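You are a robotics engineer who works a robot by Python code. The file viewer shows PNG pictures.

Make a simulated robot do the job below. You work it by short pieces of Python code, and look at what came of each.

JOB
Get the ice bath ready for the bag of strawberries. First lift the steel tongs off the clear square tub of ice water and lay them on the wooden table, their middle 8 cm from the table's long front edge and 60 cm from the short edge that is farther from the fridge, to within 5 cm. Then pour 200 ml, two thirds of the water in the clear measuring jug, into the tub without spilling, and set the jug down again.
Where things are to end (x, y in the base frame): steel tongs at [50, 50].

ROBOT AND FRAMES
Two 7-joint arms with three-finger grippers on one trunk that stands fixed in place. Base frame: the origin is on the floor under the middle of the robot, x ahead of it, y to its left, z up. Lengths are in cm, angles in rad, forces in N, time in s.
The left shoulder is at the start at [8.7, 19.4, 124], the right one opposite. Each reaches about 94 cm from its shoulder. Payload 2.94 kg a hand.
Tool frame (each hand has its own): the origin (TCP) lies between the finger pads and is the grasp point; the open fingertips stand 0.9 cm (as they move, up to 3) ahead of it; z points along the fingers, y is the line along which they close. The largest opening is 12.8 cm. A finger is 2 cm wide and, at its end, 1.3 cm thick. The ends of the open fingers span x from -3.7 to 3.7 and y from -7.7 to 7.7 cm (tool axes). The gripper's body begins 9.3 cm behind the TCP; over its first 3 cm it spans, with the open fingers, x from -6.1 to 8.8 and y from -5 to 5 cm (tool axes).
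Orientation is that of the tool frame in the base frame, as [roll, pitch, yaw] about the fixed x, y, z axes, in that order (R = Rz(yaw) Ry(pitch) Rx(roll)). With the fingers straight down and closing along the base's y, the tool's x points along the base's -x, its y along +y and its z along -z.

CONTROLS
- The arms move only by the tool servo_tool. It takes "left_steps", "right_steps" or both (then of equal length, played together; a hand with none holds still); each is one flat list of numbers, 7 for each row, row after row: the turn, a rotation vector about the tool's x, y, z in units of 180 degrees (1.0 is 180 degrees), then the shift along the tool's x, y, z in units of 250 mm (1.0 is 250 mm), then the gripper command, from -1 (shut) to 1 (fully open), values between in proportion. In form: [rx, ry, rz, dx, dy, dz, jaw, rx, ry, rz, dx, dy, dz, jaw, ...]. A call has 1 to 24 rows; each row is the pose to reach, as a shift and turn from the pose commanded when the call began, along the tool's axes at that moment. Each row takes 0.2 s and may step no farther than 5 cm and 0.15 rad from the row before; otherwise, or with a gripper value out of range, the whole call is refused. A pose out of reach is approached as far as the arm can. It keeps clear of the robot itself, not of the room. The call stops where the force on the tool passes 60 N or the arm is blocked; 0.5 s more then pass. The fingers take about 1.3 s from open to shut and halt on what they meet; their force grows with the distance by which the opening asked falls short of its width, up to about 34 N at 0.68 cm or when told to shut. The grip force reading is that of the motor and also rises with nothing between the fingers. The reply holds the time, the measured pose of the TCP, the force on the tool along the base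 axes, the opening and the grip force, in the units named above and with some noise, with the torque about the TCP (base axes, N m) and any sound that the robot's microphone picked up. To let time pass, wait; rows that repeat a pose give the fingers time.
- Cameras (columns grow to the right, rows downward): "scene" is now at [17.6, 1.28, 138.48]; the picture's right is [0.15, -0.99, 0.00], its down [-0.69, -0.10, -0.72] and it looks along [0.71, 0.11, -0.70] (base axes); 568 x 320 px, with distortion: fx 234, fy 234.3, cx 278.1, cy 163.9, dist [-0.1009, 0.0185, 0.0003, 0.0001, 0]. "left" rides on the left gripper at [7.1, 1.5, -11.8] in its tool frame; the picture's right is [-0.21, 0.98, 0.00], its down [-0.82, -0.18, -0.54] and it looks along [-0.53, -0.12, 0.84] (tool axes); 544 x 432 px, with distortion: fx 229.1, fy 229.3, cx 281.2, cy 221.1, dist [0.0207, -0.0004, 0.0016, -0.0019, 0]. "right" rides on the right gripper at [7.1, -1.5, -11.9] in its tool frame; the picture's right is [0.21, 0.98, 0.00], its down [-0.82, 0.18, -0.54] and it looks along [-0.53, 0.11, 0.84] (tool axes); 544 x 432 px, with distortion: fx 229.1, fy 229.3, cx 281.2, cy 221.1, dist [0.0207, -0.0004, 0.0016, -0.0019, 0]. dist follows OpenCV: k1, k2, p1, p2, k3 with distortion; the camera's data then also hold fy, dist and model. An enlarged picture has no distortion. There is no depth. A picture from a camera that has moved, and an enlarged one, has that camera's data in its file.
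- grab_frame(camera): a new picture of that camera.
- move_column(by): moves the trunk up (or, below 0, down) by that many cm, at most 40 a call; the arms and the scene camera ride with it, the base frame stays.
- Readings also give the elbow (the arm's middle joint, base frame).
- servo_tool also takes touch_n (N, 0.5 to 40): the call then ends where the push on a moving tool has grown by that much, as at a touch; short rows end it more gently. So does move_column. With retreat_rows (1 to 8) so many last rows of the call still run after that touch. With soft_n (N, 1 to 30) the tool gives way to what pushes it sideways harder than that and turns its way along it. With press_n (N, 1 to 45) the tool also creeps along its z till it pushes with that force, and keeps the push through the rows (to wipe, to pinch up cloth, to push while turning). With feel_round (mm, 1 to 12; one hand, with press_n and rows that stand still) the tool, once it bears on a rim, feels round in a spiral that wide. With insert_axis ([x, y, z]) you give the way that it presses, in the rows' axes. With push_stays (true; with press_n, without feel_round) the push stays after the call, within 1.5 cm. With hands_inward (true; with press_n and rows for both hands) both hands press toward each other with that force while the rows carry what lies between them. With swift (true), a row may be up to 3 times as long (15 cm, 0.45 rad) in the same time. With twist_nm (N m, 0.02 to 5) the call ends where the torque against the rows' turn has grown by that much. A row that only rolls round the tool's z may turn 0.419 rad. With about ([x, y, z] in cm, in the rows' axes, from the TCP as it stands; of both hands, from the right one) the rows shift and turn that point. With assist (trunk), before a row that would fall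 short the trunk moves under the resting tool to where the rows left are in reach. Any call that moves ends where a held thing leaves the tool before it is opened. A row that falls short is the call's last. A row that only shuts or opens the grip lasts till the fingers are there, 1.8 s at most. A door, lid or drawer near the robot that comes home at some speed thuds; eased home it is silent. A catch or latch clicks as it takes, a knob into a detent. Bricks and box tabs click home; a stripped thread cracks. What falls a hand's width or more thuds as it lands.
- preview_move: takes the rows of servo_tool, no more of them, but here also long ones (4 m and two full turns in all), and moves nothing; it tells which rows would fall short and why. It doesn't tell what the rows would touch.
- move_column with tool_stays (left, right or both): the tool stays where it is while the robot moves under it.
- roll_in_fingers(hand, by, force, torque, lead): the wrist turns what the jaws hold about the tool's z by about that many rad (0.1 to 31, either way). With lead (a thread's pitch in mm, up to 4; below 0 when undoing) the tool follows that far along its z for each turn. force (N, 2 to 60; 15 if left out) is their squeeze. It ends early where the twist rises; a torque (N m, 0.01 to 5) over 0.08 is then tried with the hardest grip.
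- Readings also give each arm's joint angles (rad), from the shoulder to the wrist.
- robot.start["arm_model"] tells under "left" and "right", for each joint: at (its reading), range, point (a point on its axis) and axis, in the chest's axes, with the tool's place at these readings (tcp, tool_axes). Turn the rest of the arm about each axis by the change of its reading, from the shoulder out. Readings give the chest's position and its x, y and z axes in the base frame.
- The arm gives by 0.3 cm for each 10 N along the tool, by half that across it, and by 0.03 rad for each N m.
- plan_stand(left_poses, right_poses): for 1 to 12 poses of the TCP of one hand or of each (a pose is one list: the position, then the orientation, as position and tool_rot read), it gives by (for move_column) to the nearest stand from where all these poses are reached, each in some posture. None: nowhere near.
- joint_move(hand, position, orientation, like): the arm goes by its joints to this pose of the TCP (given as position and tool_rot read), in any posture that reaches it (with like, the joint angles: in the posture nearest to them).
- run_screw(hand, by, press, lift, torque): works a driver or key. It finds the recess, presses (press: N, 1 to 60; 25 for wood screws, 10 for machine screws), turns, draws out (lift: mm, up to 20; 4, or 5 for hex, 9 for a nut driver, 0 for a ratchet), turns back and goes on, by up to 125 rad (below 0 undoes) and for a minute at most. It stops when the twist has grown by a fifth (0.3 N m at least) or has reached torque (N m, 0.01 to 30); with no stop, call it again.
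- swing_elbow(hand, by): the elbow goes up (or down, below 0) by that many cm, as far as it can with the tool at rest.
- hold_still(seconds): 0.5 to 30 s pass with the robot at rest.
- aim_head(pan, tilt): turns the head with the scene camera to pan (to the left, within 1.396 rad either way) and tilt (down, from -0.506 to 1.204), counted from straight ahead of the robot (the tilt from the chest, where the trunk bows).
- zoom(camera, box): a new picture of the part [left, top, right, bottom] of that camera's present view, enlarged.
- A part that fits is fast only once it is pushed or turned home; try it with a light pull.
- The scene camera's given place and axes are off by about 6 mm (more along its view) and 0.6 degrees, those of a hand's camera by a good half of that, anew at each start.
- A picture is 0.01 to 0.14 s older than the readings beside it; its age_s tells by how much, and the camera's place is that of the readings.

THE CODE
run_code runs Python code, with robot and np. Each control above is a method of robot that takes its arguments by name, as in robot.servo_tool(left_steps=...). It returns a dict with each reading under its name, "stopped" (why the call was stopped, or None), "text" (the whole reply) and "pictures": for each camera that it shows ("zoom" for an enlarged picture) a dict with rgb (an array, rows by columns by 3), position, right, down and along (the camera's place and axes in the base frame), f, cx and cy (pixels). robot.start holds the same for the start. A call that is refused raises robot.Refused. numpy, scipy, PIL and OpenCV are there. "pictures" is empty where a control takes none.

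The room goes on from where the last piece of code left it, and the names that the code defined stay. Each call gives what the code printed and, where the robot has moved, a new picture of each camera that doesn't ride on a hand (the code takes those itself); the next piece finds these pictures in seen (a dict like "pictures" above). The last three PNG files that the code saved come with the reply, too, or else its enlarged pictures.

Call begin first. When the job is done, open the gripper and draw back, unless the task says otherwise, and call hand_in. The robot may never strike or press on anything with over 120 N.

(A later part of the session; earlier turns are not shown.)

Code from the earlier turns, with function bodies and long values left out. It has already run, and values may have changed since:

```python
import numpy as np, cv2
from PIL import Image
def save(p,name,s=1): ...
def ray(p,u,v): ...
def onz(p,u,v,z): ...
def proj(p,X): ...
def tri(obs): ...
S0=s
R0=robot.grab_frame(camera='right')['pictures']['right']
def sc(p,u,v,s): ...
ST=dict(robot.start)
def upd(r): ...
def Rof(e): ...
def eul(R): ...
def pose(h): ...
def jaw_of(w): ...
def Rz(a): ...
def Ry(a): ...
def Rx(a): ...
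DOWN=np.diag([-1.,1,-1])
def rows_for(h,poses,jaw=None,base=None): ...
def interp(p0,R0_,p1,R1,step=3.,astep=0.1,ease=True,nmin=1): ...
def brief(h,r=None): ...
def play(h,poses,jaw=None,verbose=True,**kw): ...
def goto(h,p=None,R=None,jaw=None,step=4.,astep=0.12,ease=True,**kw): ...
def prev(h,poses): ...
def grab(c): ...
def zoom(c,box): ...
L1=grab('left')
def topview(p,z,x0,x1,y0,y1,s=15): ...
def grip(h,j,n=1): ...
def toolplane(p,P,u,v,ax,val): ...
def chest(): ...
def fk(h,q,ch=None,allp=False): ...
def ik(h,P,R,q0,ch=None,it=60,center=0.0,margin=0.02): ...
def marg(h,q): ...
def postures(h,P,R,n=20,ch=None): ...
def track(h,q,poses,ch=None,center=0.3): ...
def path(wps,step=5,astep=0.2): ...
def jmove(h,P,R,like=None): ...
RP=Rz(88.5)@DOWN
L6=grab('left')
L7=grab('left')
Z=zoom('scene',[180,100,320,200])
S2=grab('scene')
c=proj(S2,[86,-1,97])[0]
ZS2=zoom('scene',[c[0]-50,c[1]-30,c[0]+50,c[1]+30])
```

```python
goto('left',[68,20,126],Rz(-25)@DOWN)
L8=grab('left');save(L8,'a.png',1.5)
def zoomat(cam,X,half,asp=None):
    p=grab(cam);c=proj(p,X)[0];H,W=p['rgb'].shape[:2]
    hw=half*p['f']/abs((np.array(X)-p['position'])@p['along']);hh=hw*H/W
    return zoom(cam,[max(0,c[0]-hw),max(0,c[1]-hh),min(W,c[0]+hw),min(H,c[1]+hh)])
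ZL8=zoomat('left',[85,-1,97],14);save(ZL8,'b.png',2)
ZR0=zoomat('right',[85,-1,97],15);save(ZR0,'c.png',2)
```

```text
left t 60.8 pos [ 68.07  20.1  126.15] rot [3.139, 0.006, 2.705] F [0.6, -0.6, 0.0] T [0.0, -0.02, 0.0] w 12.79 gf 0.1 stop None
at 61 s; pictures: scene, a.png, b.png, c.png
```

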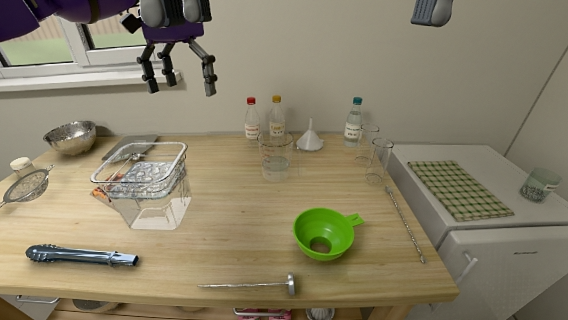

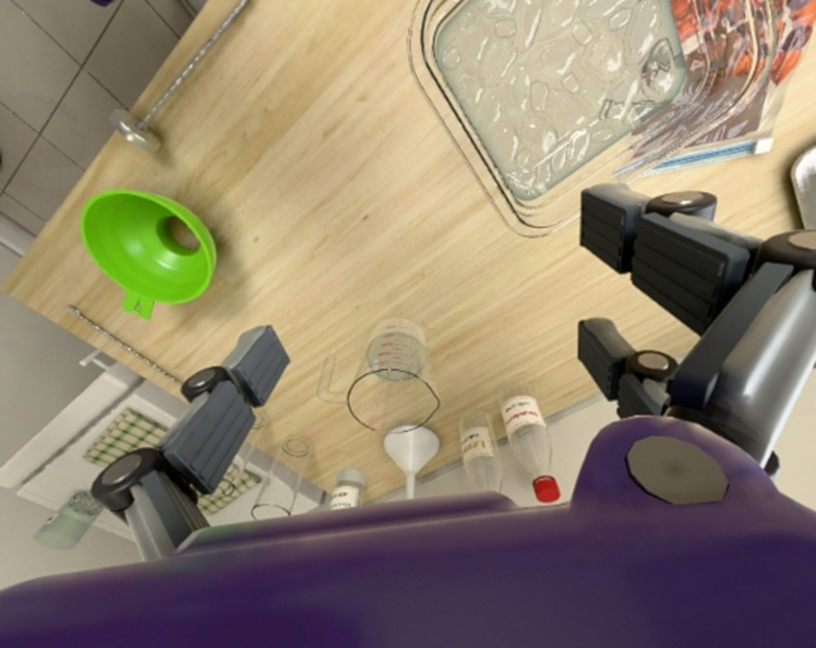

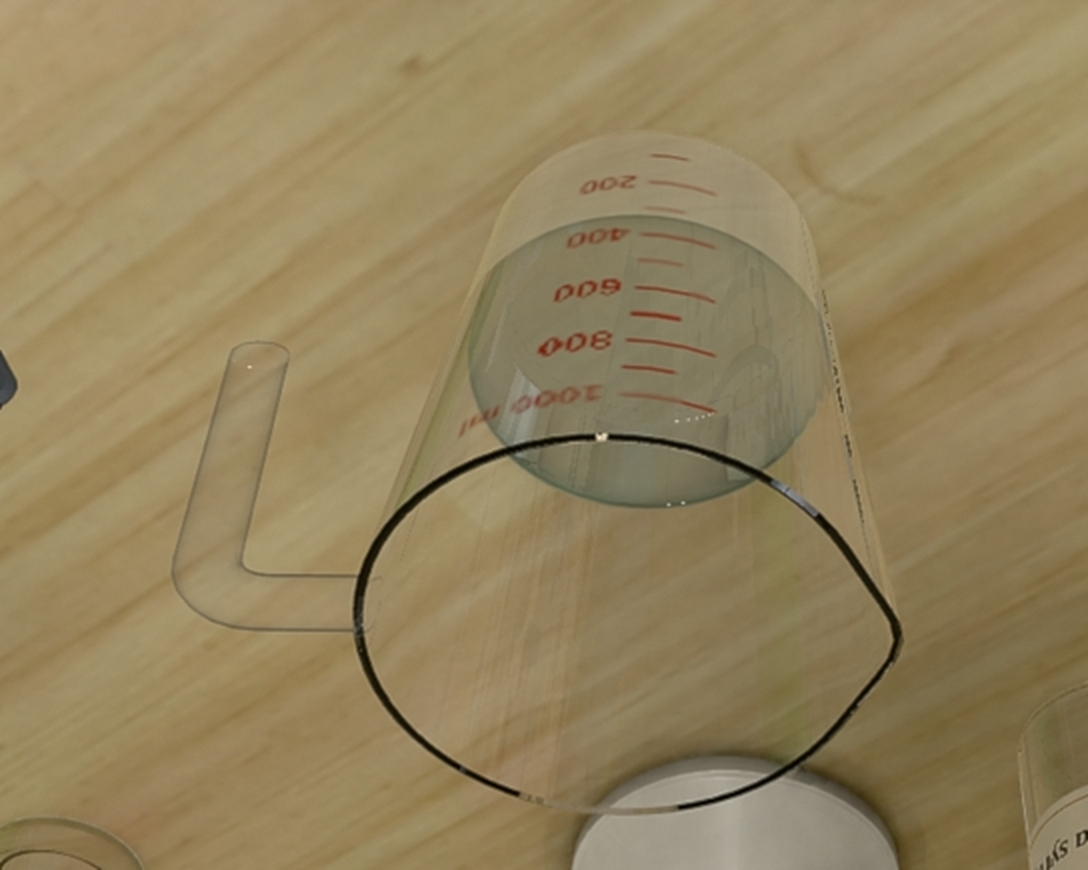

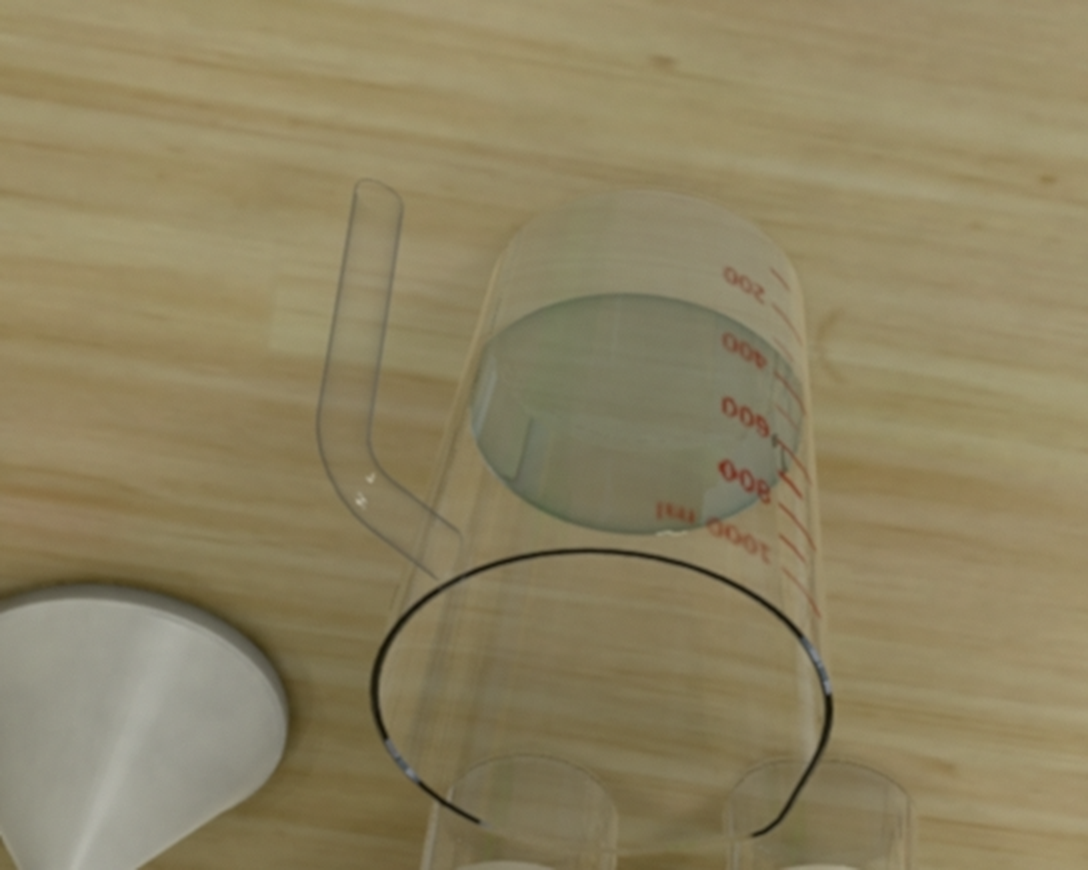

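```python
from scipy.optimize import least_squares
def fitcircle(views,x0,zfix=None):
    def res(x):
        z=x[2] if zfix is None else zfix
        return np.concatenate([[np.linalg.norm(onz(*sc(p,u,v,s),z)[:2]-x[:2])-x[3] for u,v in pts] for p,s,pts in views])
    r=least_squares(res,x0);return r.x,np.abs(r.fun).max()
rim=[(ZL8,2,[(357,610),(380,540),(440,479),(520,446),(600,437),(690,448),(760,475),(380,690),(465,772),(520,795),(620,810),(680,807)]),
     (ZR0,2,[(374,690),(395,630),(450,583),(520,558),(600,551),(700,569),(770,607),(812,652),(400,760),(480,821)]),
     (ZS2,2,[(697,135),(680,97),(640,73),(560,53),(680,172),(620,207),(500,225),(410,213),(350,189),(322,160)])]
wat=[(ZL8,2,[(468,345),(490,273),(550,229),(630,214),(720,227),(790,272),(829,360),(805,437),(750,483),(660,507),(560,485),(497,430)]),
     (ZR0,2,[(471,400),(492,340),(550,305),(620,293),(700,303),(770,345),(803,410),(770,490),(650,533),(560,520),(497,470)]),
     (ZS2,2,[(367,405),(400,354),(510,325),(610,347),(655,410),(620,459),(510,486),(400,459)])]
print('rim',fitcircle(rim,[86,1,104,6]),'L+R',fitcircle(rim[:2],[86,1,104,6]),'L+S',fitcircle(rim[::2],[86,1,104,6]))
print('water',fitcircle(wat,[86,1,94,5]),'L+R',fitcircle(wat[:2],[86,1,94,5]),'L+S',fitcircle(wat[::2],[86,1,94,5]))
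print('spout',tri([sc(ZL8,899,640,2),sc(ZR0,768,830,2),sc(ZS2,352,76,2)]))
print('handle end',tri([sc(ZL8,260,354,2),sc(ZR0,379,197,2),sc(ZS2,770,526,2)]))
print('handle bend',tri([sc(ZL8,218,585,2),sc(ZR0,352,472,2),sc(ZS2,755,265,2)]))
print('handle root',tri([sc(ZL8,375,602,2),sc(ZR0,448,556,2),sc(ZS2,660,218,2)]))
print('knot',tri([sc(ZL8,412,68,2),sc(ZR0,661,62,2)]))
base=[(ZL8,2,[(515,190),(560,150),(650,132),(730,150),(790,200)]),(ZR0,2,[(505,255),(560,207),(650,190),(740,212),(795,270)]),(ZS2,2,[(385,555),(430,588),(510,603),(590,587),(637,550)])]
for z in (89,89.5,90):print(z,fitcircle(base,[86,1,94,5],z))
```

```text
rim (array([ 86.63,   1.03, 103.87,   5.82]), np.float64(0.7032819521485605)) L+R (array([ 85.91,   1.41, 104.87,   5.71]), np.float64(0.07381211742765359)) L+S (array([ 86.73,   0.69, 103.59,   5.88]), np.float64(0.4043511424702624))
water (array([86.65,  1.13, 93.78,  4.85]), np.float64(0.7202064639530494)) L+R (array([86.01,  1.5 , 94.84,  4.79]), np.float64(0.24604281078498502)) L+S (array([86.89,  0.71, 93.27,  4.92]), np.float64(0.3088792509784746))
spout (array([ 90.3 ,   6.18, 104.14]), [0.23, 0.53, 0.53])
handle end (array([79.97, -6.99, 93.71]), [0.19, 0.48, 0.45])
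handle bend (array([ 80.51,  -6.1 , 102.86]), [0.11, 0.49, 0.46])
handle root (array([ 82.95,  -3.43, 103.  ]), [0.15, 0.46, 0.45])
knot (array([77.15,  0.33, 90.03]), [0.14, 0.14])
89 (array([86.23,  1.16, 94.  ,  4.33]), np.float64(0.7574526066875831))
89.5 (array([85.89,  1.19, 94.02,  4.41]), np.float64(0.7788752168042894))
90 (array([ 85.56,   1.21, -33.51,   4.49]), np.float64(0.9339957365201537))
at 61 s; pictures: none, as the robot has not moved
```

```python
goto('left',[42,52,126],Rz(0)@DOWN)
print('funnel rim',fitcircle([(S0,2.5,[(806,468),(870,418),(958,485),(885,546)]),(R0,2,[(414,380),(470,329),(524,380),(470,427)]),(L1,2,[(38,345),(110,306),(214,385),(160,437)])],[57,-13,97,7]))
print('funnel tab',tri([sc(S0,981,453,2.5),sc(R0,393,391,2),sc(L1,67,426,2)]))
print('glass1',tri([sc(S0,1065,268,2.5),sc(R0,281,548,2)]),'glass2',tri([sc(S0,1034,225,2.5),sc(R0,292,600,2)]))
print('white funnel',tri([sc(S0,876,186,2.5),sc(R0,419,654,2)]))
print('bottles',tri([sc(S0,722,128,2.5),sc(L8,546,488,1.5)]),onz(*sc(ZS2,527,165,2),89.5),onz(*sc(ZS2,290,190,2),89.5))
JC=np.array([86.0,1.3,89.5]);AZ=52.
def Rjug(az,tilt): return Rz(az)@Ry(tilt)   # jug frame: x spout, z up
def Rtool_in_jug(pitch): return Ry(pitch)@np.array([[0,0,1],[0,-1,0],[1,0,0.]])  # tool x up, z along spout
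PITCH=18
TJ=np.array([-11.2,0,9.6]);LIP=np.array([6.6,0,15.0])
def tool_from_lip(lip,az,tilt):
    R=Rjug(az,tilt);return np.array(lip)+R@(TJ-LIP),R@Rtool_in_jug(PITCH)
g=tool_from_lip(JC+Rz(AZ)@LIP,AZ,0);print(g)
for az in (30,52,70):
    pp=[(g[0]-g[1][:,2]*10+[0,0,5],g[1]),g,(g[0]+[0,0,10],g[1]),tool_from_lip([66,30,125],az,0),tool_from_lip([66,32,114],az,60),tool_from_lip([66,32,112],az,80)]
    print(az,robot.plan_stand(right_poses=[[*map(float,p),*map(float,eul(R))] for p,R in pp])['text'])
    pth=path(pp)
    for q in postures('right',*pth[0],n=14):
        qs,w=track('right',q,pth)
        print(az,q,'elbow',fk('right',q,allp=True)[2][3],'worst',round(w,2),'marg',round(min(marg('right',x) for x in qs),2),qs[-1],fk('right',qs[-1],allp=True)[2][3])
```

```text
left t 64.3 pos [ 41.92  51.83 126.2 ] rot [-3.137, -0.005, -3.14] F [0.2, -0.1, 0.7] T [-0.03, 0.05, 0.0] w 12.79 gf 0.0 stop None
funnel rim (array([ 54.5 , -10.59,  96.57,   7.32]), np.float64(0.6990548429502663))
funnel tab (array([ 57.92, -20.13,  97.31]), [0.32, 0.35, 0.21])
glass1 (array([ 81.14, -32.2 , 105.36]), [0.19, 0.19]) glass2 (array([ 92.77, -31.94, 104.97]), [0.21, 0.21])
white funnel (array([106.95, -12.83, 102.51]), [0.27, 0.27])
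bottles (array([108.94,  10.98, 108.92]), [0.01, 0.01]) [109.97   0.4   89.5 ] [107.84  10.19  89.5 ]
(array([79.1 , -7.53, 99.1 ]), array([[ 0.19,  0.79,  0.59],
       [ 0.24, -0.62,  0.75],
       [ 0.95,  0.  , -0.31]]))
30 by: None
30 [ 2.23  0.07  2.36  1.6   2.49  1.81 -2.18] elbow [ 43.44  -7.09 129.48] worst 18.35 marg 0.02 [ 2.7  -0.32  2.09  0.45  1.51  1.98 -0.03] [ 30.64   7.44 139.44]
30 [ 2.02  1.34 -2.02  1.61 -2.27 -0.41  0.81] elbow [ 33.42 -45.41 132.19] worst 5.37 marg 0.03 [ 2.55  0.07 -1.38  0.45 -1.11  1.92  0.48] [ 36.26   0.52 140.78]
30 [ 1.11  1.19 -0.62  1.59  2.05 -0.5   2.34] elbow [ 29.15 -48.   113.89] worst 8.33 marg 0.02 [ 2.79 -0.35  2.3   0.45 -1.77 -1.92  2.98] [ 28.26   8.91 140.2 ]
30 [ 1.41  1.35 -1.13  1.61 -0.41  0.31 -1.29] elbow [ 30.44 -48.74 121.84] worst 5.13 marg 0.07 [ 2.52  0.07 -1.29  0.45  1.93 -1.94 -2.66] [ 36.55   0.43 140.34]
30 [-1.01  2.55  0.93  1.43  0.98  0.53 -2.31] elbow [ 32.68 -41.86 133.22] worst 41.89 marg 0.02 [-0.34  2.55  1.31  1.37  2.09 -1.21 -2.01] [ 26.35 -38.31 147.5 ]
30 [ 0.94  0.71  0.03  1.58 -1.7   1.03 -0.67] elbow [ 29.21 -38.59 100.41] worst 5.37 marg 0.03 [ 2.55  0.07 -1.38  0.45 -1.11  1.92  0.48] [ 36.26   0.52 140.78]
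30 [ 2.1  -0.04  2.15  1.6  -0.44 -1.9   1.13] elbow [ 42.87  -5.02 124.25] worst 18.36 marg 0.02 [ 2.68 -0.38  1.86  0.43 -1.39 -1.99  2.98] [ 29.49   8.85 138.38]
30 [ 1.57  1.37 -1.36  1.61 -0.03  0.29 -1.61] elbow [ 31.12 -48.33 124.78] worst 5.13 marg 0.07 [ 2.52  0.07 -1.29  0.45  1.93 -1.94 -2.66] [ 36.55   0.43 140.33]
30 [ 1.    0.37  0.38  1.59  1.14 -1.39  2.37] elbow [ 31.18 -28.3   96.45] worst 8.33 marg 0.02 [ 2.79 -0.35  2.3   0.45 -1.77 -1.92  2.98] [ 28.26   8.91 140.2 ]
52 by: None
52 [ 1.11  1.19 -0.63  1.59  2.06 -0.5   2.33] elbow [ 29.17 -48.03 114.  ] worst 5.77 marg 0.02 [ 2.68  0.03 -2.12  0.38  2.73 -1.85  2.98] [ 34.33   1.9  142.34]
52 [ 1.12  1.2  -0.66  1.6  -1.05  0.48 -0.83] elbow [ 29.23 -48.16 114.54] worst 5.25 marg 0.07 [ 2.53  0.1  -1.39  0.46 -1.17  1.93  0.05] [ 36.92  -0.52 140.85]
52 [ 1.84  1.38 -1.76  1.61  0.56  0.34 -2.1 ] elbow [ 32.39 -46.94 129.23] worst 4.61 marg 0.02 [ 2.43  0.09 -1.01  0.53  1.57 -1.99 -2.98] [ 38.31  -0.91 138.39]
52 [-1.01  2.55  0.93  1.43  0.98  0.53 -2.31] elbow [ 32.68 -41.86 133.22] worst 42.86 marg 0.02 [-0.74  2.55  1.83  1.31  1.76 -1.45 -2.41] [ 30.67 -39.44 141.53]
52 [ 2.1  -0.04  2.15  1.6  -0.44 -1.9   1.12] elbow [ 42.87  -5.02 124.26] worst 9.4 marg 0.02 [ 2.67 -0.31  2.01  0.46 -1.63 -1.98  2.66] [ 31.27   7.03 139.16]
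52 [ 2.23  0.07  2.36  1.6   2.49  1.81 -2.18] elbow [ 43.44  -7.09 129.48] worst 9.39 marg 0.02 [ 2.68 -0.3   2.05  0.46  1.48  1.98 -0.48] [ 31.29   6.95 139.3 ]
52 [ 0.96  0.92 -0.2   1.59 -1.49  0.81 -0.66] elbow [ 28.74 -43.63 105.17] worst 5.23 marg 0.07 [ 2.53  0.1  -1.38  0.46 -1.18  1.93  0.05] [ 36.95  -0.53 140.8 ]
52 [ 1.01  0.35  0.41  1.59  1.12 -1.41  2.35] elbow [ 31.41 -27.34  96.36] worst 8.24 marg 0.02 [ 2.53 -0.1  -0.09  0.05  0.54 -1.88  2.91] [ 33.63   3.71 140.91]
52 [ 1.66  1.38 -1.49  1.61  0.19  0.3  -1.79] elbow [ 31.52 -47.96 126.32] worst 4.61 marg 0.02 [ 2.43  0.09 -1.01  0.53  1.57 -1.99 -2.98] [ 38.31  -0.91 138.39]
52 [-1.01  2.55  0.93  1.43 -2.16 -0.53  0.83] elbow [ 32.68 -41.86 133.23] worst 42.86 marg 0.02 [-0.74  2.55  1.83  1.31  1.76 -1.45 -2.41] [ 30.67 -39.44 141.53]
52 [ 2.02  1.34 -2.02  1.61 -2.27 -0.41  0.81] elbow [ 33.42 -45.41 132.19] worst 5.26 marg 0.07 [ 2.54  0.1  -1.39  0.46 -1.17  1.93  0.05] [ 36.92  -0.52 140.85]
70 by: None
70 [ 1.16  1.23 -0.72  1.6  -0.98  0.45 -0.87] elbow [ 29.38 -48.4  115.67] worst 5.45 marg 0.02 [ 2.57 -0.08 -1.52  0.05 -1.16  1.99 -0.53] [ 33.7    5.04 138.5 ]
70 [ 0.99  1.01 -0.33  1.59 -1.38  0.7  -0.68] elbow [ 28.74 -45.55 107.98] worst 5.25 marg 0.02 [ 2.56 -0.08 -1.43  0.05 -1.27  1.99 -0.54] [ 33.65   4.98 138.72]
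70 [ 1.02  0.34  0.41  1.59  1.11 -1.42  2.35] elbow [ 31.42 -27.28  96.35] worst 4.17 marg 0.02 [ 2.51 -0.03 -0.92  0.13  1.32 -1.96  2.65] [ 34.88   3.18 139.48]
70 [ 2.23  0.07  2.36  1.6   2.49  1.81 -2.18] elbow [ 43.44  -7.09 129.48] worst 5.28 marg 0.02 [ 2.57 -0.1   2.18  0.05  1.36  1.99 -0.58] [ 36.77   0.79 139.37]
70 [ 2.02  1.34 -2.02  1.61 -2.27 -0.41  0.81] elbow [ 33.42 -45.41 132.19] worst 13.61 marg 0.02 [ 2.84  0.16 -2.55  0.76 -2.84 -1.53  2.57] [ 32.7   -2.19 148.51]
70 [ 1.45  1.36 -1.19  1.61 -0.32  0.31 -1.37] elbow [ 30.61 -48.66 122.62] worst 5.76 marg 0.02 [ 2.57 -0.08 -1.66  0.05 -1.    1.99 -0.53] [ 33.81   5.08 138.18]
70 [ 1.61  1.38 -1.43  1.61  0.09  0.29 -1.71] elbow [ 31.33 -48.14 125.61] worst 5.83 marg 0.02 [ 2.57 -0.08 -1.69  0.05 -0.96  1.99 -0.53] [ 33.85   5.08 138.11]
70 [-1.01  2.55  0.93  1.43  0.98  0.53 -2.31] elbow [ 32.68 -41.86 133.22] worst 44.71 marg 0.02 [-0.69  2.55  1.72  1.2  -1.33  1.39  0.29] [ 30.42 -39.28 142.07]
70 [-1.01  2.55  0.93  1.43 -2.16 -0.53  0.83] elbow [ 32.68 -41.86 133.23] worst 36.51 marg 0.02 [-0.39  2.55  0.88  1.95 -2.84 -0.41  1.74] [ 27.61 -39.07 145.69]
at 64 s; pictures: scene
```

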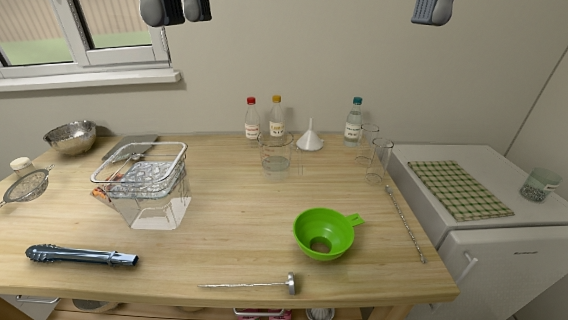

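```python
def PL(p,R): return [*map(float,p),*map(float,eul(R))]
for PITCH in (0,5,10,14):
    g=tool_from_lip(JC+Rz(AZ)@LIP,AZ,0)
    for az in (35,45,55,65):
        pp=[(g[0]-g[1][:,2]*8+[0,0,3],g[1]),g,(g[0]+[0,0,10],g[1]),tool_from_lip([68,18,116],az,25),tool_from_lip([65,31,113.5],az,60),tool_from_lip([65,31,111.5],az,81)]
        t=robot.plan_stand(right_poses=[PL(*x) for x in pp])['text']
        pth=path(pp)
        q,_,_=ik('right',*pth[0],[1.41,1.35,-1.13,1.61,-0.41,0.31,-1.29],center=0.3)
        qs,w=track('right',q,pth)
        print(PITCH,az,t,'worst',round(w,2),qs[-1])
```

```text
code25:7: UserWarning: Gimbal lock detected. Setting third angle to zero since it is not possible to uniquely determine all angles.
  t=robot.plan_stand(right_poses=[PL(*x) for x in pp])['text']
0 35 by: None worst 0.0 [ 2.5   0.17 -1.27  0.66  1.82 -1.72 -2.67]
0 45 by: None worst 0.0 [ 2.49  0.2  -1.27  0.67  1.83 -1.72 -2.86]
0 55 by: None worst 5.7 [ 2.6   0.22 -1.69  0.63 -0.88  1.59 -0.01]
0 65 by: None worst 0.0 [ 2.54  0.2  -1.53  0.53 -1.03  1.67 -0.22]
5 35 by: None worst 0.0 [ 2.55 -0.01 -1.3   0.27  1.84 -1.84 -2.87]
5 45 by: None worst 0.32 [ 2.46  0.05 -0.93  0.4   1.48 -1.9  -2.98]
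5 55 by: None worst 4.33 [ 2.35  0.19 -0.95  0.6   1.55 -1.9  -2.98]
5 65 by: None worst 1.25 [ 2.55  0.13 -1.53  0.43 -1.04  1.77 -0.25]
10 35 by: None worst 1.97 [ 2.54  0.03 -1.31  0.35  1.88 -1.9  -2.82]
10 45 by: None worst 2.0 [ 2.49  0.05 -1.09  0.35  1.64 -1.91 -2.98]
10 55 by: None worst 2.27 [ 2.56  0.07 -1.53  0.35 -1.05  1.86 -0.09]
10 65 by: None worst 2.72 [ 2.56  0.08 -1.54  0.35 -1.05  1.86 -0.28]
14 35 by: None worst 3.16 [ 2.54  0.03 -1.32  0.35  1.91 -1.94 -2.82]
14 45 by: None worst 3.21 [ 2.49  0.04 -1.11  0.32  1.66 -1.94 -2.98]
14 55 by: None worst 3.64 [ 2.57  0.06 -1.55  0.35 -1.03  1.91 -0.09]
14 65 by: None worst 3.77 [ 2.56 -0.05 -1.57  0.11 -1.07  1.97 -0.4 ]
at 64 s; pictures: scene
```

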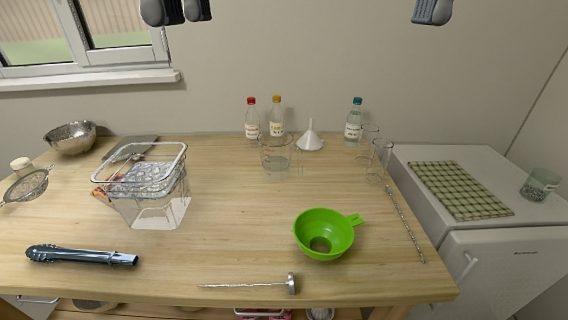

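```python
import warnings;warnings.simplefilter('ignore')
PITCH=3
g=tool_from_lip(JC+Rz(AZ)@LIP,AZ,0)
def ps(*pp): return robot.plan_stand(right_poses=[PL(*x) for x in pp])['text']
print(ps((g[0]-g[1][:,2]*8+[0,0,3],g[1])),ps(g),ps((g[0]+[0,0,10],g[1])))
for az in (20,35,50,65,80):
    print(az,[ps(x) for x in (tool_from_lip([68,18,116],az,25),tool_from_lip([65,31,113.5],az,60),tool_from_lip([65,31,112],az,70),tool_from_lip([65,31,111.5],az,76),tool_from_lip([65,31,111.5],az,81))])
```

```text
by: -10.0 by: -10.0 by: -10.0
20 ['by: 0.0', 'by: 0.0', 'by: 0.0', 'by: 0.0', 'by: None']
35 ['by: 0.0', 'by: 0.0', 'by: 0.0', 'by: 0.0', 'by: None']
50 ['by: 0.0', 'by: 0.0', 'by: 0.0', 'by: 0.0', 'by: None']
65 ['by: 0.0', 'by: 0.0', 'by: 0.0', 'by: None', 'by: None']
80 ['by: 0.0', 'by: 0.0', 'by: 0.0', 'by: None', 'by: None']
at 64 s; pictures: scene
```

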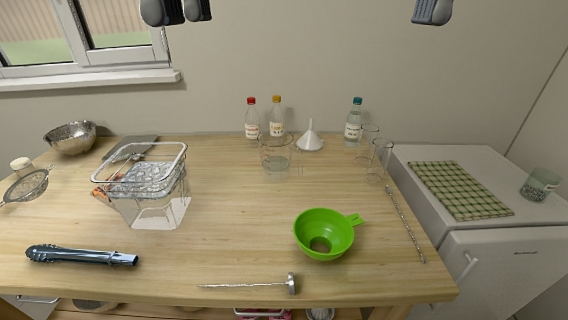

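```python
def vol_at(tilt,r0=4.3,r1=5.65,H=14.8,sp=0.0):
    h=(np.arange(600)+.5)/600*H;r=r0+(r1-r0)*h/H
    xs=(r1+sp)-(H-h)/np.tan(np.radians(tilt))  # water where x>xs
    c=np.clip(xs/r,-1,1);A=r*r*(np.arccos(c)-c*np.sqrt(1-c*c))
    return A.mean()*H
for t in range(52,82,2):print(t,round(vol_at(t)),round(vol_at(t,sp=0.9)))
r=upd(robot.move_column(by=-5));print(r['text'])
```

```text
52 544 454
54 505 410
56 464 365
58 420 320
60 376 277
62 333 236
64 291 196
66 251 160
68 213 126
70 176 95
72 142 68
74 111 44
76 82 24
78 56 10
80 33 1
time_s: 65.5
left_position: [41.89, 51.74, 121.21]
left_tool_rot: [-3.14, -0.008, -3.142]
left_ft_force: [-0.2, 0.2, -0.7]
left_torque: [0.01, 0.03, -0.01]
left_grip_width: 12.79
left_gripper_force: 0.0
left_joint angles: [1.494, 2.14, -0.709, 1.634, 2.018, -1.862, 0.108]
left_elbow: [10.2, 52.37, 134.29]
right_position: [33.69, -2.04, 135.33]
right_tool_rot: [3.14, 0.0, 3.14]
right_ft_force: [0.1, -0.4, 0.0]
right_torque: [0.01, -0.02, 0.02]
right_grip_width: 12.81
right_gripper_force: 0.0
right_joint angles: [2.623, 0.997, -0.939, 1.829, -0.731, 2.009, -1.391]
right_elbow: [36.75, -31.48, 142.65]
trunk travel left (down, up): [-40.0, 14.7]
chest position: [5.6, 0.05, 119.18]
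chest axes: [[0.8761, 0.0, -0.4822], [0.0, 1.0, 0.0001], [0.4822, -0.0001, 0.8761]]
head pan, tilt: [0.0, 0.6]
at 66 s; pictures: scene
```

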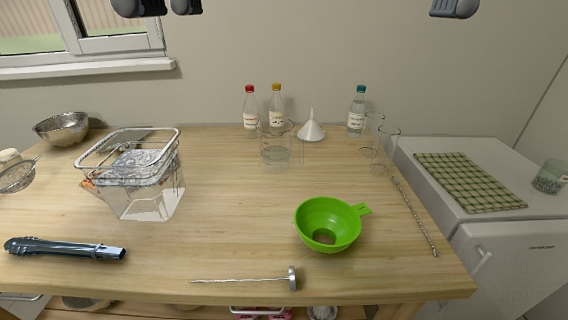

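```python
upd(robot.move_column(by=5))
PITCH=3
g=tool_from_lip(JC+Rz(AZ)@LIP,AZ,0)
V1=(np.array([66,-20,116.]),Rz(AZ)@Rtool_in_jug(30))
print(ST['right_joint angles'])
prev('right',[V1])
prev('right',[(np.array([52,-15,128.]),Rz(30)@Rtool_in_jug(65)),V1,(g[0]-g[1][:,2]*8+[0,0,3],g[1]),g,(g[0]+[0,0,10],g[1]),tool_from_lip([68,18,116],50,25),tool_from_lip([65,31,113.5],50,60),tool_from_lip([65,31,111.5],50,76)])
print(postures('right',*V1,n=12))
print(DOWN, Rz(0)@Rtool_in_jug(90))
```

```text
[2.52, 0.986, -0.932, 1.813, -0.757, 2.011, -1.428]
every row is in reach
every row is in reach
[array([-0.97,  2.19,  1.28,  1.69,  2.73, -0.46,  2.12]), array([ 2.5 ,  0.15,  2.28,  1.83,  2.06,  1.82, -2.23]), array([ 0.98,  0.84,  0.21,  1.81,  1.4 , -1.44,  2.77]), array([-0.27,  2.48,  0.28,  1.72, -2.4 , -0.53,  1.24]), array([ 1.83,  1.67, -1.45,  1.84, -0.7 ,  0.47, -0.79]), array([ 0.95,  1.15, -0.05,  1.81, -1.51,  1.1 , -0.35]), array([ 2.49,  0.14,  2.27,  1.83, -1.08, -1.83,  0.91])]
[[-1.  0.  0.]
 [ 0.  1.  0.]
 [ 0.  0. -1.]] [[ 1.  0.  0.]
 [ 0. -1.  0.]
 [ 0.  0. -1.]]
at 67 s; pictures: scene
```

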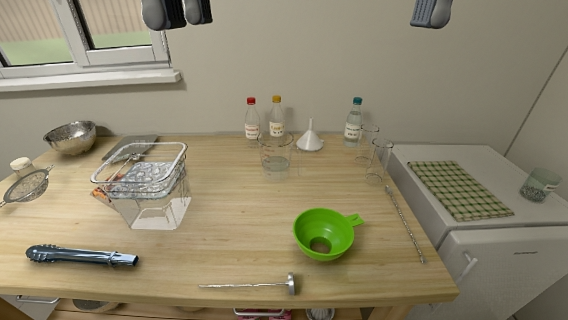

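```python
goto('right',[50,-16,130],Rz(-60)@DOWN)
goto('right',[58,-18,124],Rz(AZ)@Rtool_in_jug(60));print(ST['right_joint angles'],ST['right_elbow'])
R1=grab('right')
goto('right',*V1);print(ST['right_joint angles'],ST['right_elbow'])
R2=grab('right');save(R2,'a.png',1.5)
ZR2=zoomat('right',[84,-1.5,98],14);save(ZR2,'b.png',2)
```

```text
right t 69.8 pos [ 49.95 -16.02 129.94] rot [-3.141, -0.004, 2.097] F [1.0, -0.7, -1.3] T [0.0, -0.03, 0.02] w 12.81 gf 0.0 stop None
right t 73.6 pos [ 58.02 -18.24 124.24] rot [3.14, -0.525, 0.904] F [-0.3, 0.3, 0.3] T [-0.01, 0.01, 0.01] w 12.81 gf 0.2 stop None
[2.243, 1.595, -1.433, 1.876, -1.114, 1.208, -0.115] [25.2, -49.22, 138.1]
right t 75.5 pos [ 66.05 -19.95 115.86] rot [3.132, -1.046, 0.919] F [-0.3, -1.0, 0.4] T [-0.03, 0.03, 0.05] w 12.81 gf 0.0 stop None
[1.763, 1.66, -1.374, 1.838, -0.742, 0.482, -0.764] [23.64, -51.98, 132.29]
at 75 s; pictures: scene, a.png, b.png
```

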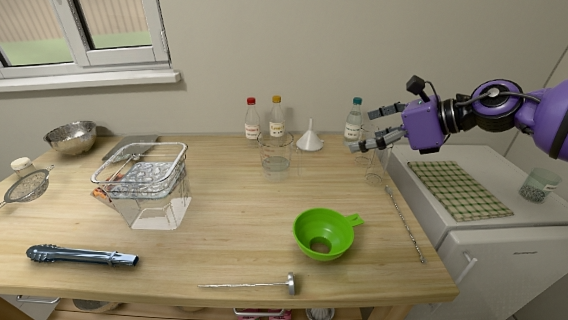

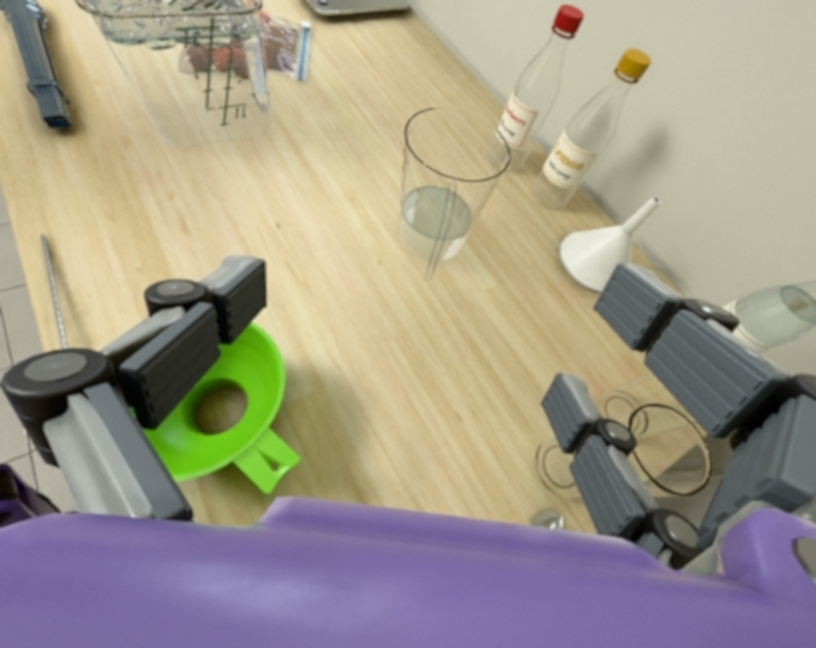

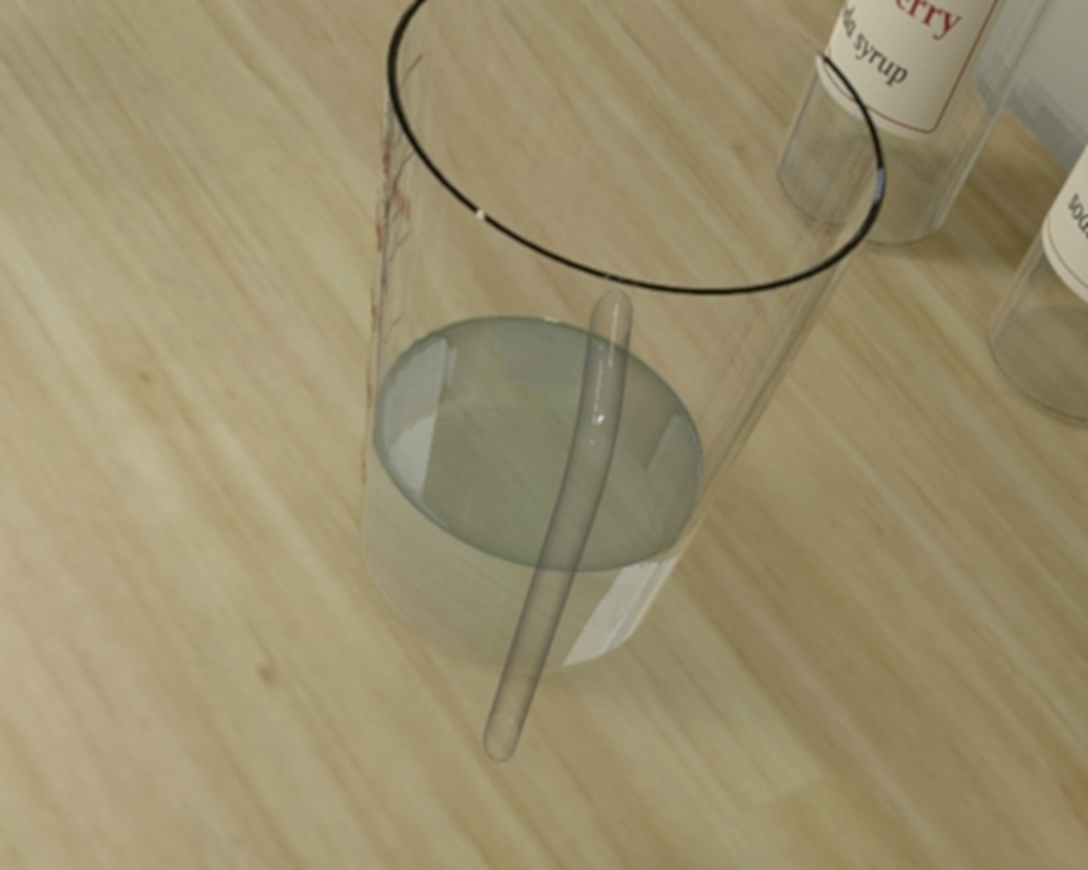

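```python
rimR2=(ZR2,2,[(393,65),(410,135),(480,214),(560,260),(640,286),(720,292),(800,276),(860,233),(881,170),(860,100),(410,14)])
watR2=(ZR2,2,[(376,420),(400,357),(490,317),(580,331),(660,380),(703,465),(675,545),(590,571),(500,555),(420,503)])
print('rim L+R+R2',fitcircle(rim[:2]+[rimR2],[86,1,104,6]),'L+R2',fitcircle([rim[0],rimR2],[86,1,104,6]),'R+R2',fitcircle([rim[1],rimR2],[86,1,104,6]))
print('wat',fitcircle(wat[:2]+[watR2],[86,1,94,6]),fitcircle([wat[0],watR2],[86,1,94,6]))
print('handle end',tri([sc(ZL8,260,354,2),sc(ZR0,379,197,2),sc(ZR2,501,738,2)]),tri([sc(ZL8,260,354,2),sc(ZR2,501,738,2)]))
print('handle bend',tri([sc(ZL8,218,585,2),sc(ZR0,352,472,2),sc(ZR2,598,425,2)]))
print('knot',tri([sc(ZL8,412,68,2),sc(ZR0,661,62,2),sc(ZR2,267,674,2)]))
# keep a baseline record of the table for later comparison
BASE=grab('scene')
PRE=(g[0]-Rz(AZ)@np.array([7,0,0])+[0,0,3],g[1])
goto('right',[70,-18,107],Rz(AZ)@Rtool_in_jug(12),jaw=jaw_of(5));print(ST['right_joint angles'],ST['right_elbow'])
```

```text
rim L+R+R2 (array([ 86.46,   1.3 , 104.5 ,   5.83]), np.float64(0.4237053407540676)) L+R2 (array([ 86.47,   1.21, 104.51,   5.84]), np.float64(0.3621132085995571)) R+R2 (array([ 87.1 ,   1.65, 104.06,   5.94]), np.float64(0.24611550150029338))
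wat (array([86.5 ,  1.31, 94.35,  4.84]), np.float64(0.4123079199446398)) (array([86.52,  1.16, 94.36,  4.85]), np.float64(0.32486075356566424))
handle end (array([80.06, -6.86, 93.99]), [0.17, 0.3, 0.22]) (array([80.06, -7.06, 93.99]), [0.1, 0.1])
handle bend (array([ 80.59,  -5.88, 103.37]), [0.3, 0.17, 0.4])
knot (array([77.45,  0.16, 89.54]), [0.17, 0.29, 0.17])
right t 76.9 pos [ 69.99 -17.96 106.94] rot [-3.139, -1.366, 0.898] F [0.2, 0.4, -0.2] T [0.01, -0.01, -0.01] w 4.93 gf 0.1 stop None
[1.108, 1.374, -0.852, 1.672, -0.222, 0.34, -1.564] [26.13, -51.02, 118.79]
at 77 s; pictures: scene
```

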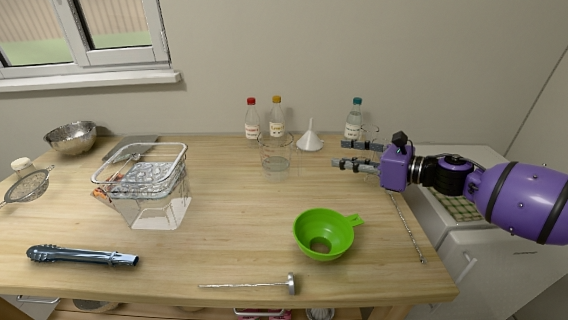

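```python
JC=np.array([86.4,1.3,89.5]);HC=np.array([80.1,-6.85,98.8])
d=JC-HC;AZ=np.degrees(np.arctan2(d[1],d[0]));print(AZ,np.linalg.norm(d[:2]))
RGJ=Rz(AZ)@Rtool_in_jug(3)
U=Rz(AZ)@np.array([1.,0,0])
goto('right',HC-U*6.5+[0,0,2.5],RGJ,step=2,touch_n=6);print(ST['right_joint angles'],ST['right_elbow'])
R3=grab('right');save(R3,'a.png',2);P3=pose('right')
S=grab('scene');Z=zoom('scene',[240,110,480,270]);save(Z,'b.png',2)
```

```text
52.29575677860914 10.301092175104548
right t 81.4 pos [ 76.12 -11.88 101.24] rot [-3.124, -1.518, 0.901] F [0.0, 0.1, -0.3] T [0.01, 0.01, 0.02] w 4.98 gf 0.1 stop None
[1.08, 0.993, -0.735, 1.36, -0.265, 0.44, -1.765] [30.83, -43.79, 108.47]
at 81 s; pictures: scene, a.png, b.png
```

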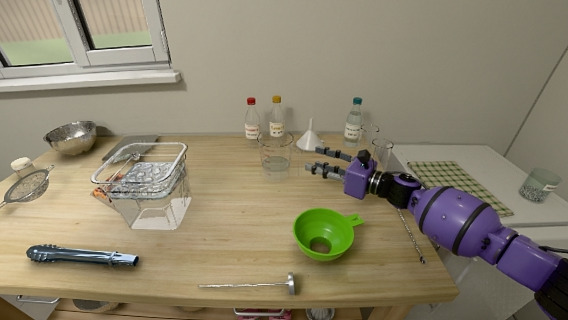

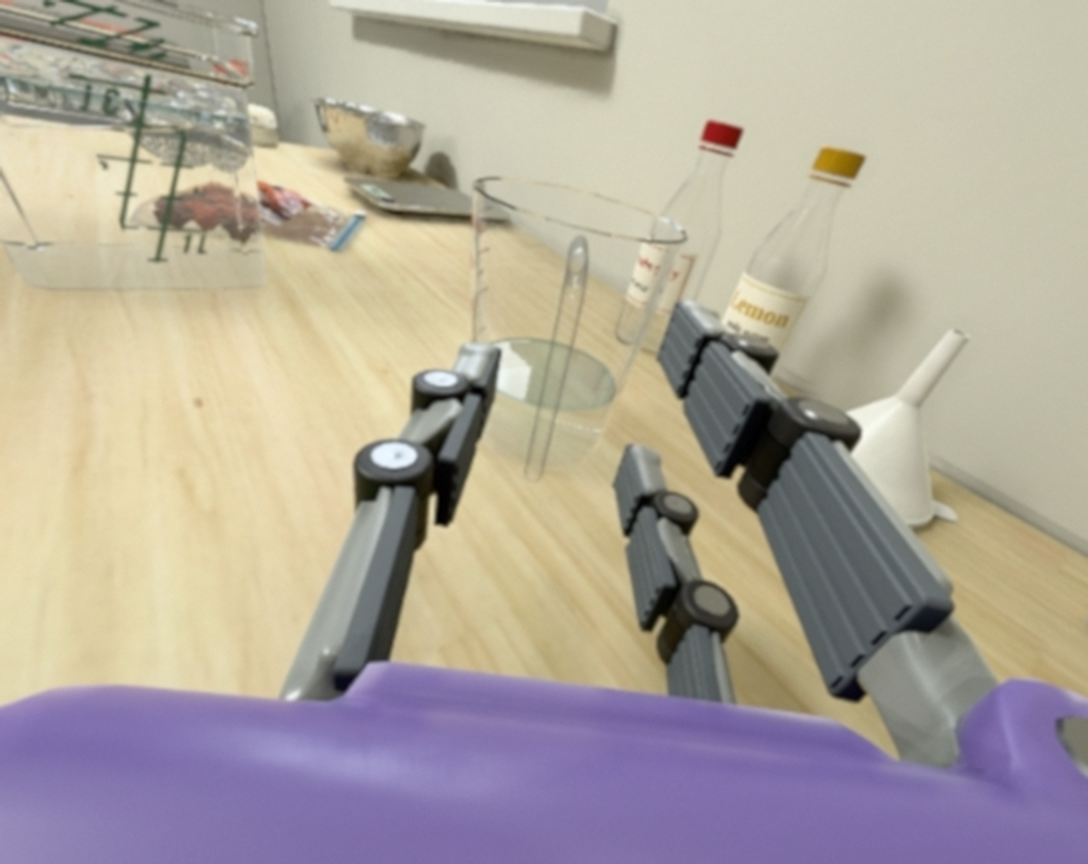

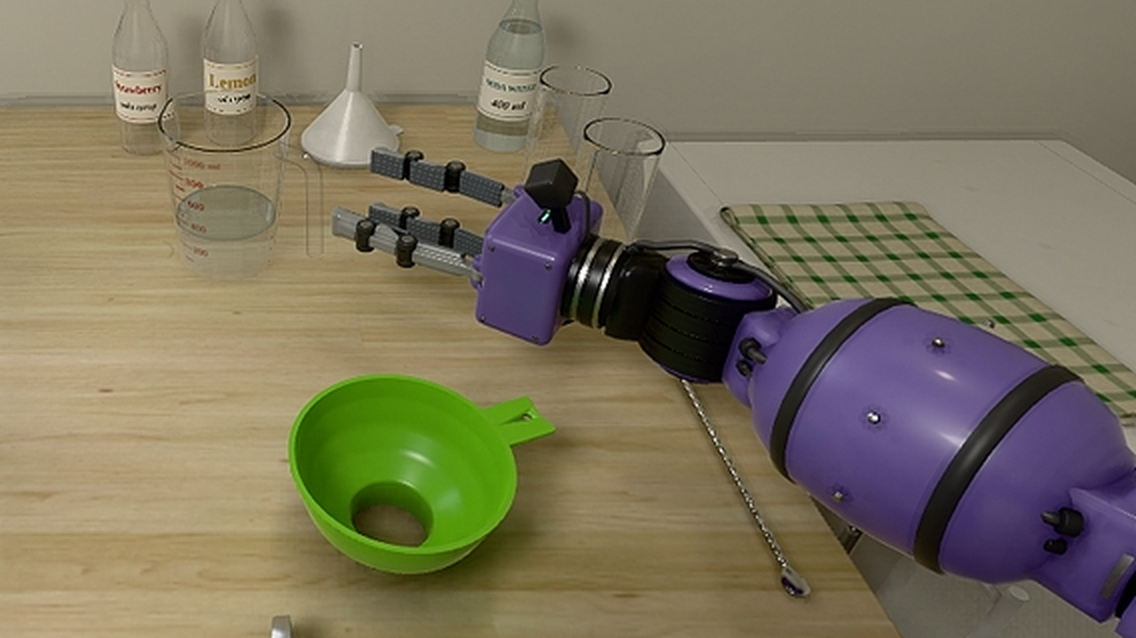

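```python
ZR3=zoomat('right',[83,-3,98],10);save(ZR3,'a.png',2)
print('end',tri([sc(ZL8,260,354,2),sc(ZR2,501,738,2),sc(R3,533,473,2)]))
print('bend',tri([sc(ZL8,218,585,2),sc(ZR2,598,425,2),sc(R3,575,272,2)]))
for u,v in [(533,473),(548,400),(566,320),(575,272)]:
    print(toolplane(R3,P3,(u+.5)/2-.5,(v+.5)/2-.5,2,6.5))
# finger pad calibration
print('thumb',toolplane(R3,P3,(501+.5)/2-.5,(349+.5)/2-.5,2,2.9),'upper',toolplane(R3,P3,(677+.5)/2-.5,(305+.5)/2-.5,2,2.9),'lower',toolplane(R3,P3,(614+.5)/2-.5,(484+.5)/2-.5,2,2.9))
print(P3[1].T@(JC+[0,0,15]-P3[0]))
```

```text
end (array([79.99, -6.99, 94.11]), [0.08, 0.17, 0.12])
bend (array([ 80.54,  -5.93, 103.66]), [0.43, 0.31, 0.22])
[-6.64 -0.01  6.5 ]
[-2.47 -0.08  6.5 ]
[ 1.29 -0.07  6.5 ]
[ 3.19 -0.14  6.5 ]
thumb [ 0.96 -2.29  2.9 ] upper [3.66 3.06 2.9 ] lower [-3.81  3.05  2.9 ]
[ 4.14  0.17 16.52]
at 81 s; pictures: a.png
```

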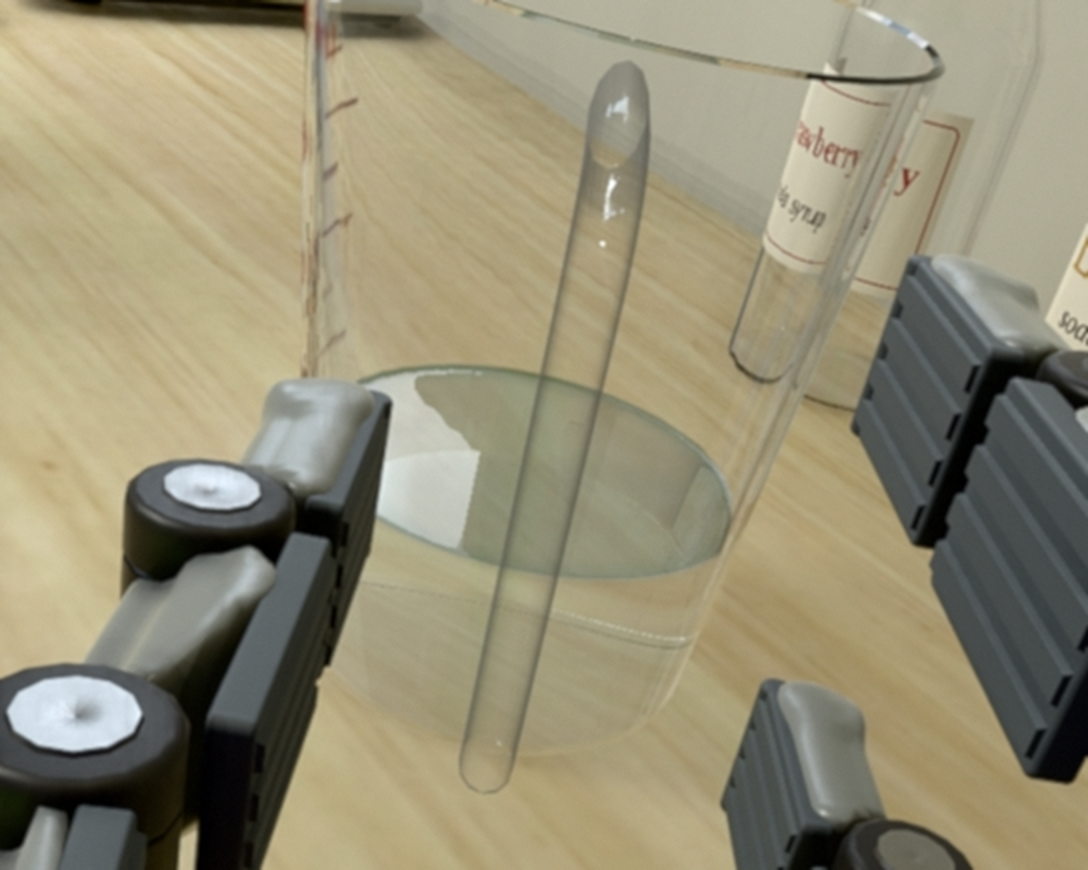

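```python
V=Rz(AZ)@np.array([0,1.,0])
GP=HC-U*1.3+V*0.35;GP[2]=99.1
goto('right',GP,RGJ,step=1,touch_n=5);print(ST['right_joint angles'],ST['right_elbow'])
r=upd(robot.hold_still(seconds=6));brief('right');FT0=(np.array(ST['right_ft_force']),np.array(ST['right_torque']))
R4=grab('right');save(R4,'a.png',2);P4=pose('right')
Z=zoom('scene',[240,110,440,250]);save(Z,'b.png',2)
Z=zoom('scene',[255,125,345,180]);save(Z,'c.png',2)
```

```text
right t 84.3 pos [78.85 -7.54 99.23] rot [-3.107, -1.517, 0.878] F [0.1, -0.3, 0.2] T [0.0, -0.04, 0.0] w 4.98 gf 0.1 stop None
[1.166, 0.867, -0.794, 1.22, -0.255, 0.431, -1.817] [33.96, -39.66, 106.86]
right t 90.3 pos [78.84 -7.58 99.23] rot [-3.109, -1.517, 0.878] F [-0.8, -0.3, -0.3] T [-0.02, 0.02, -0.01] w 4.98 gf 0.1 stop None
at 90 s; pictures: scene, a.png, b.png, c.png
```

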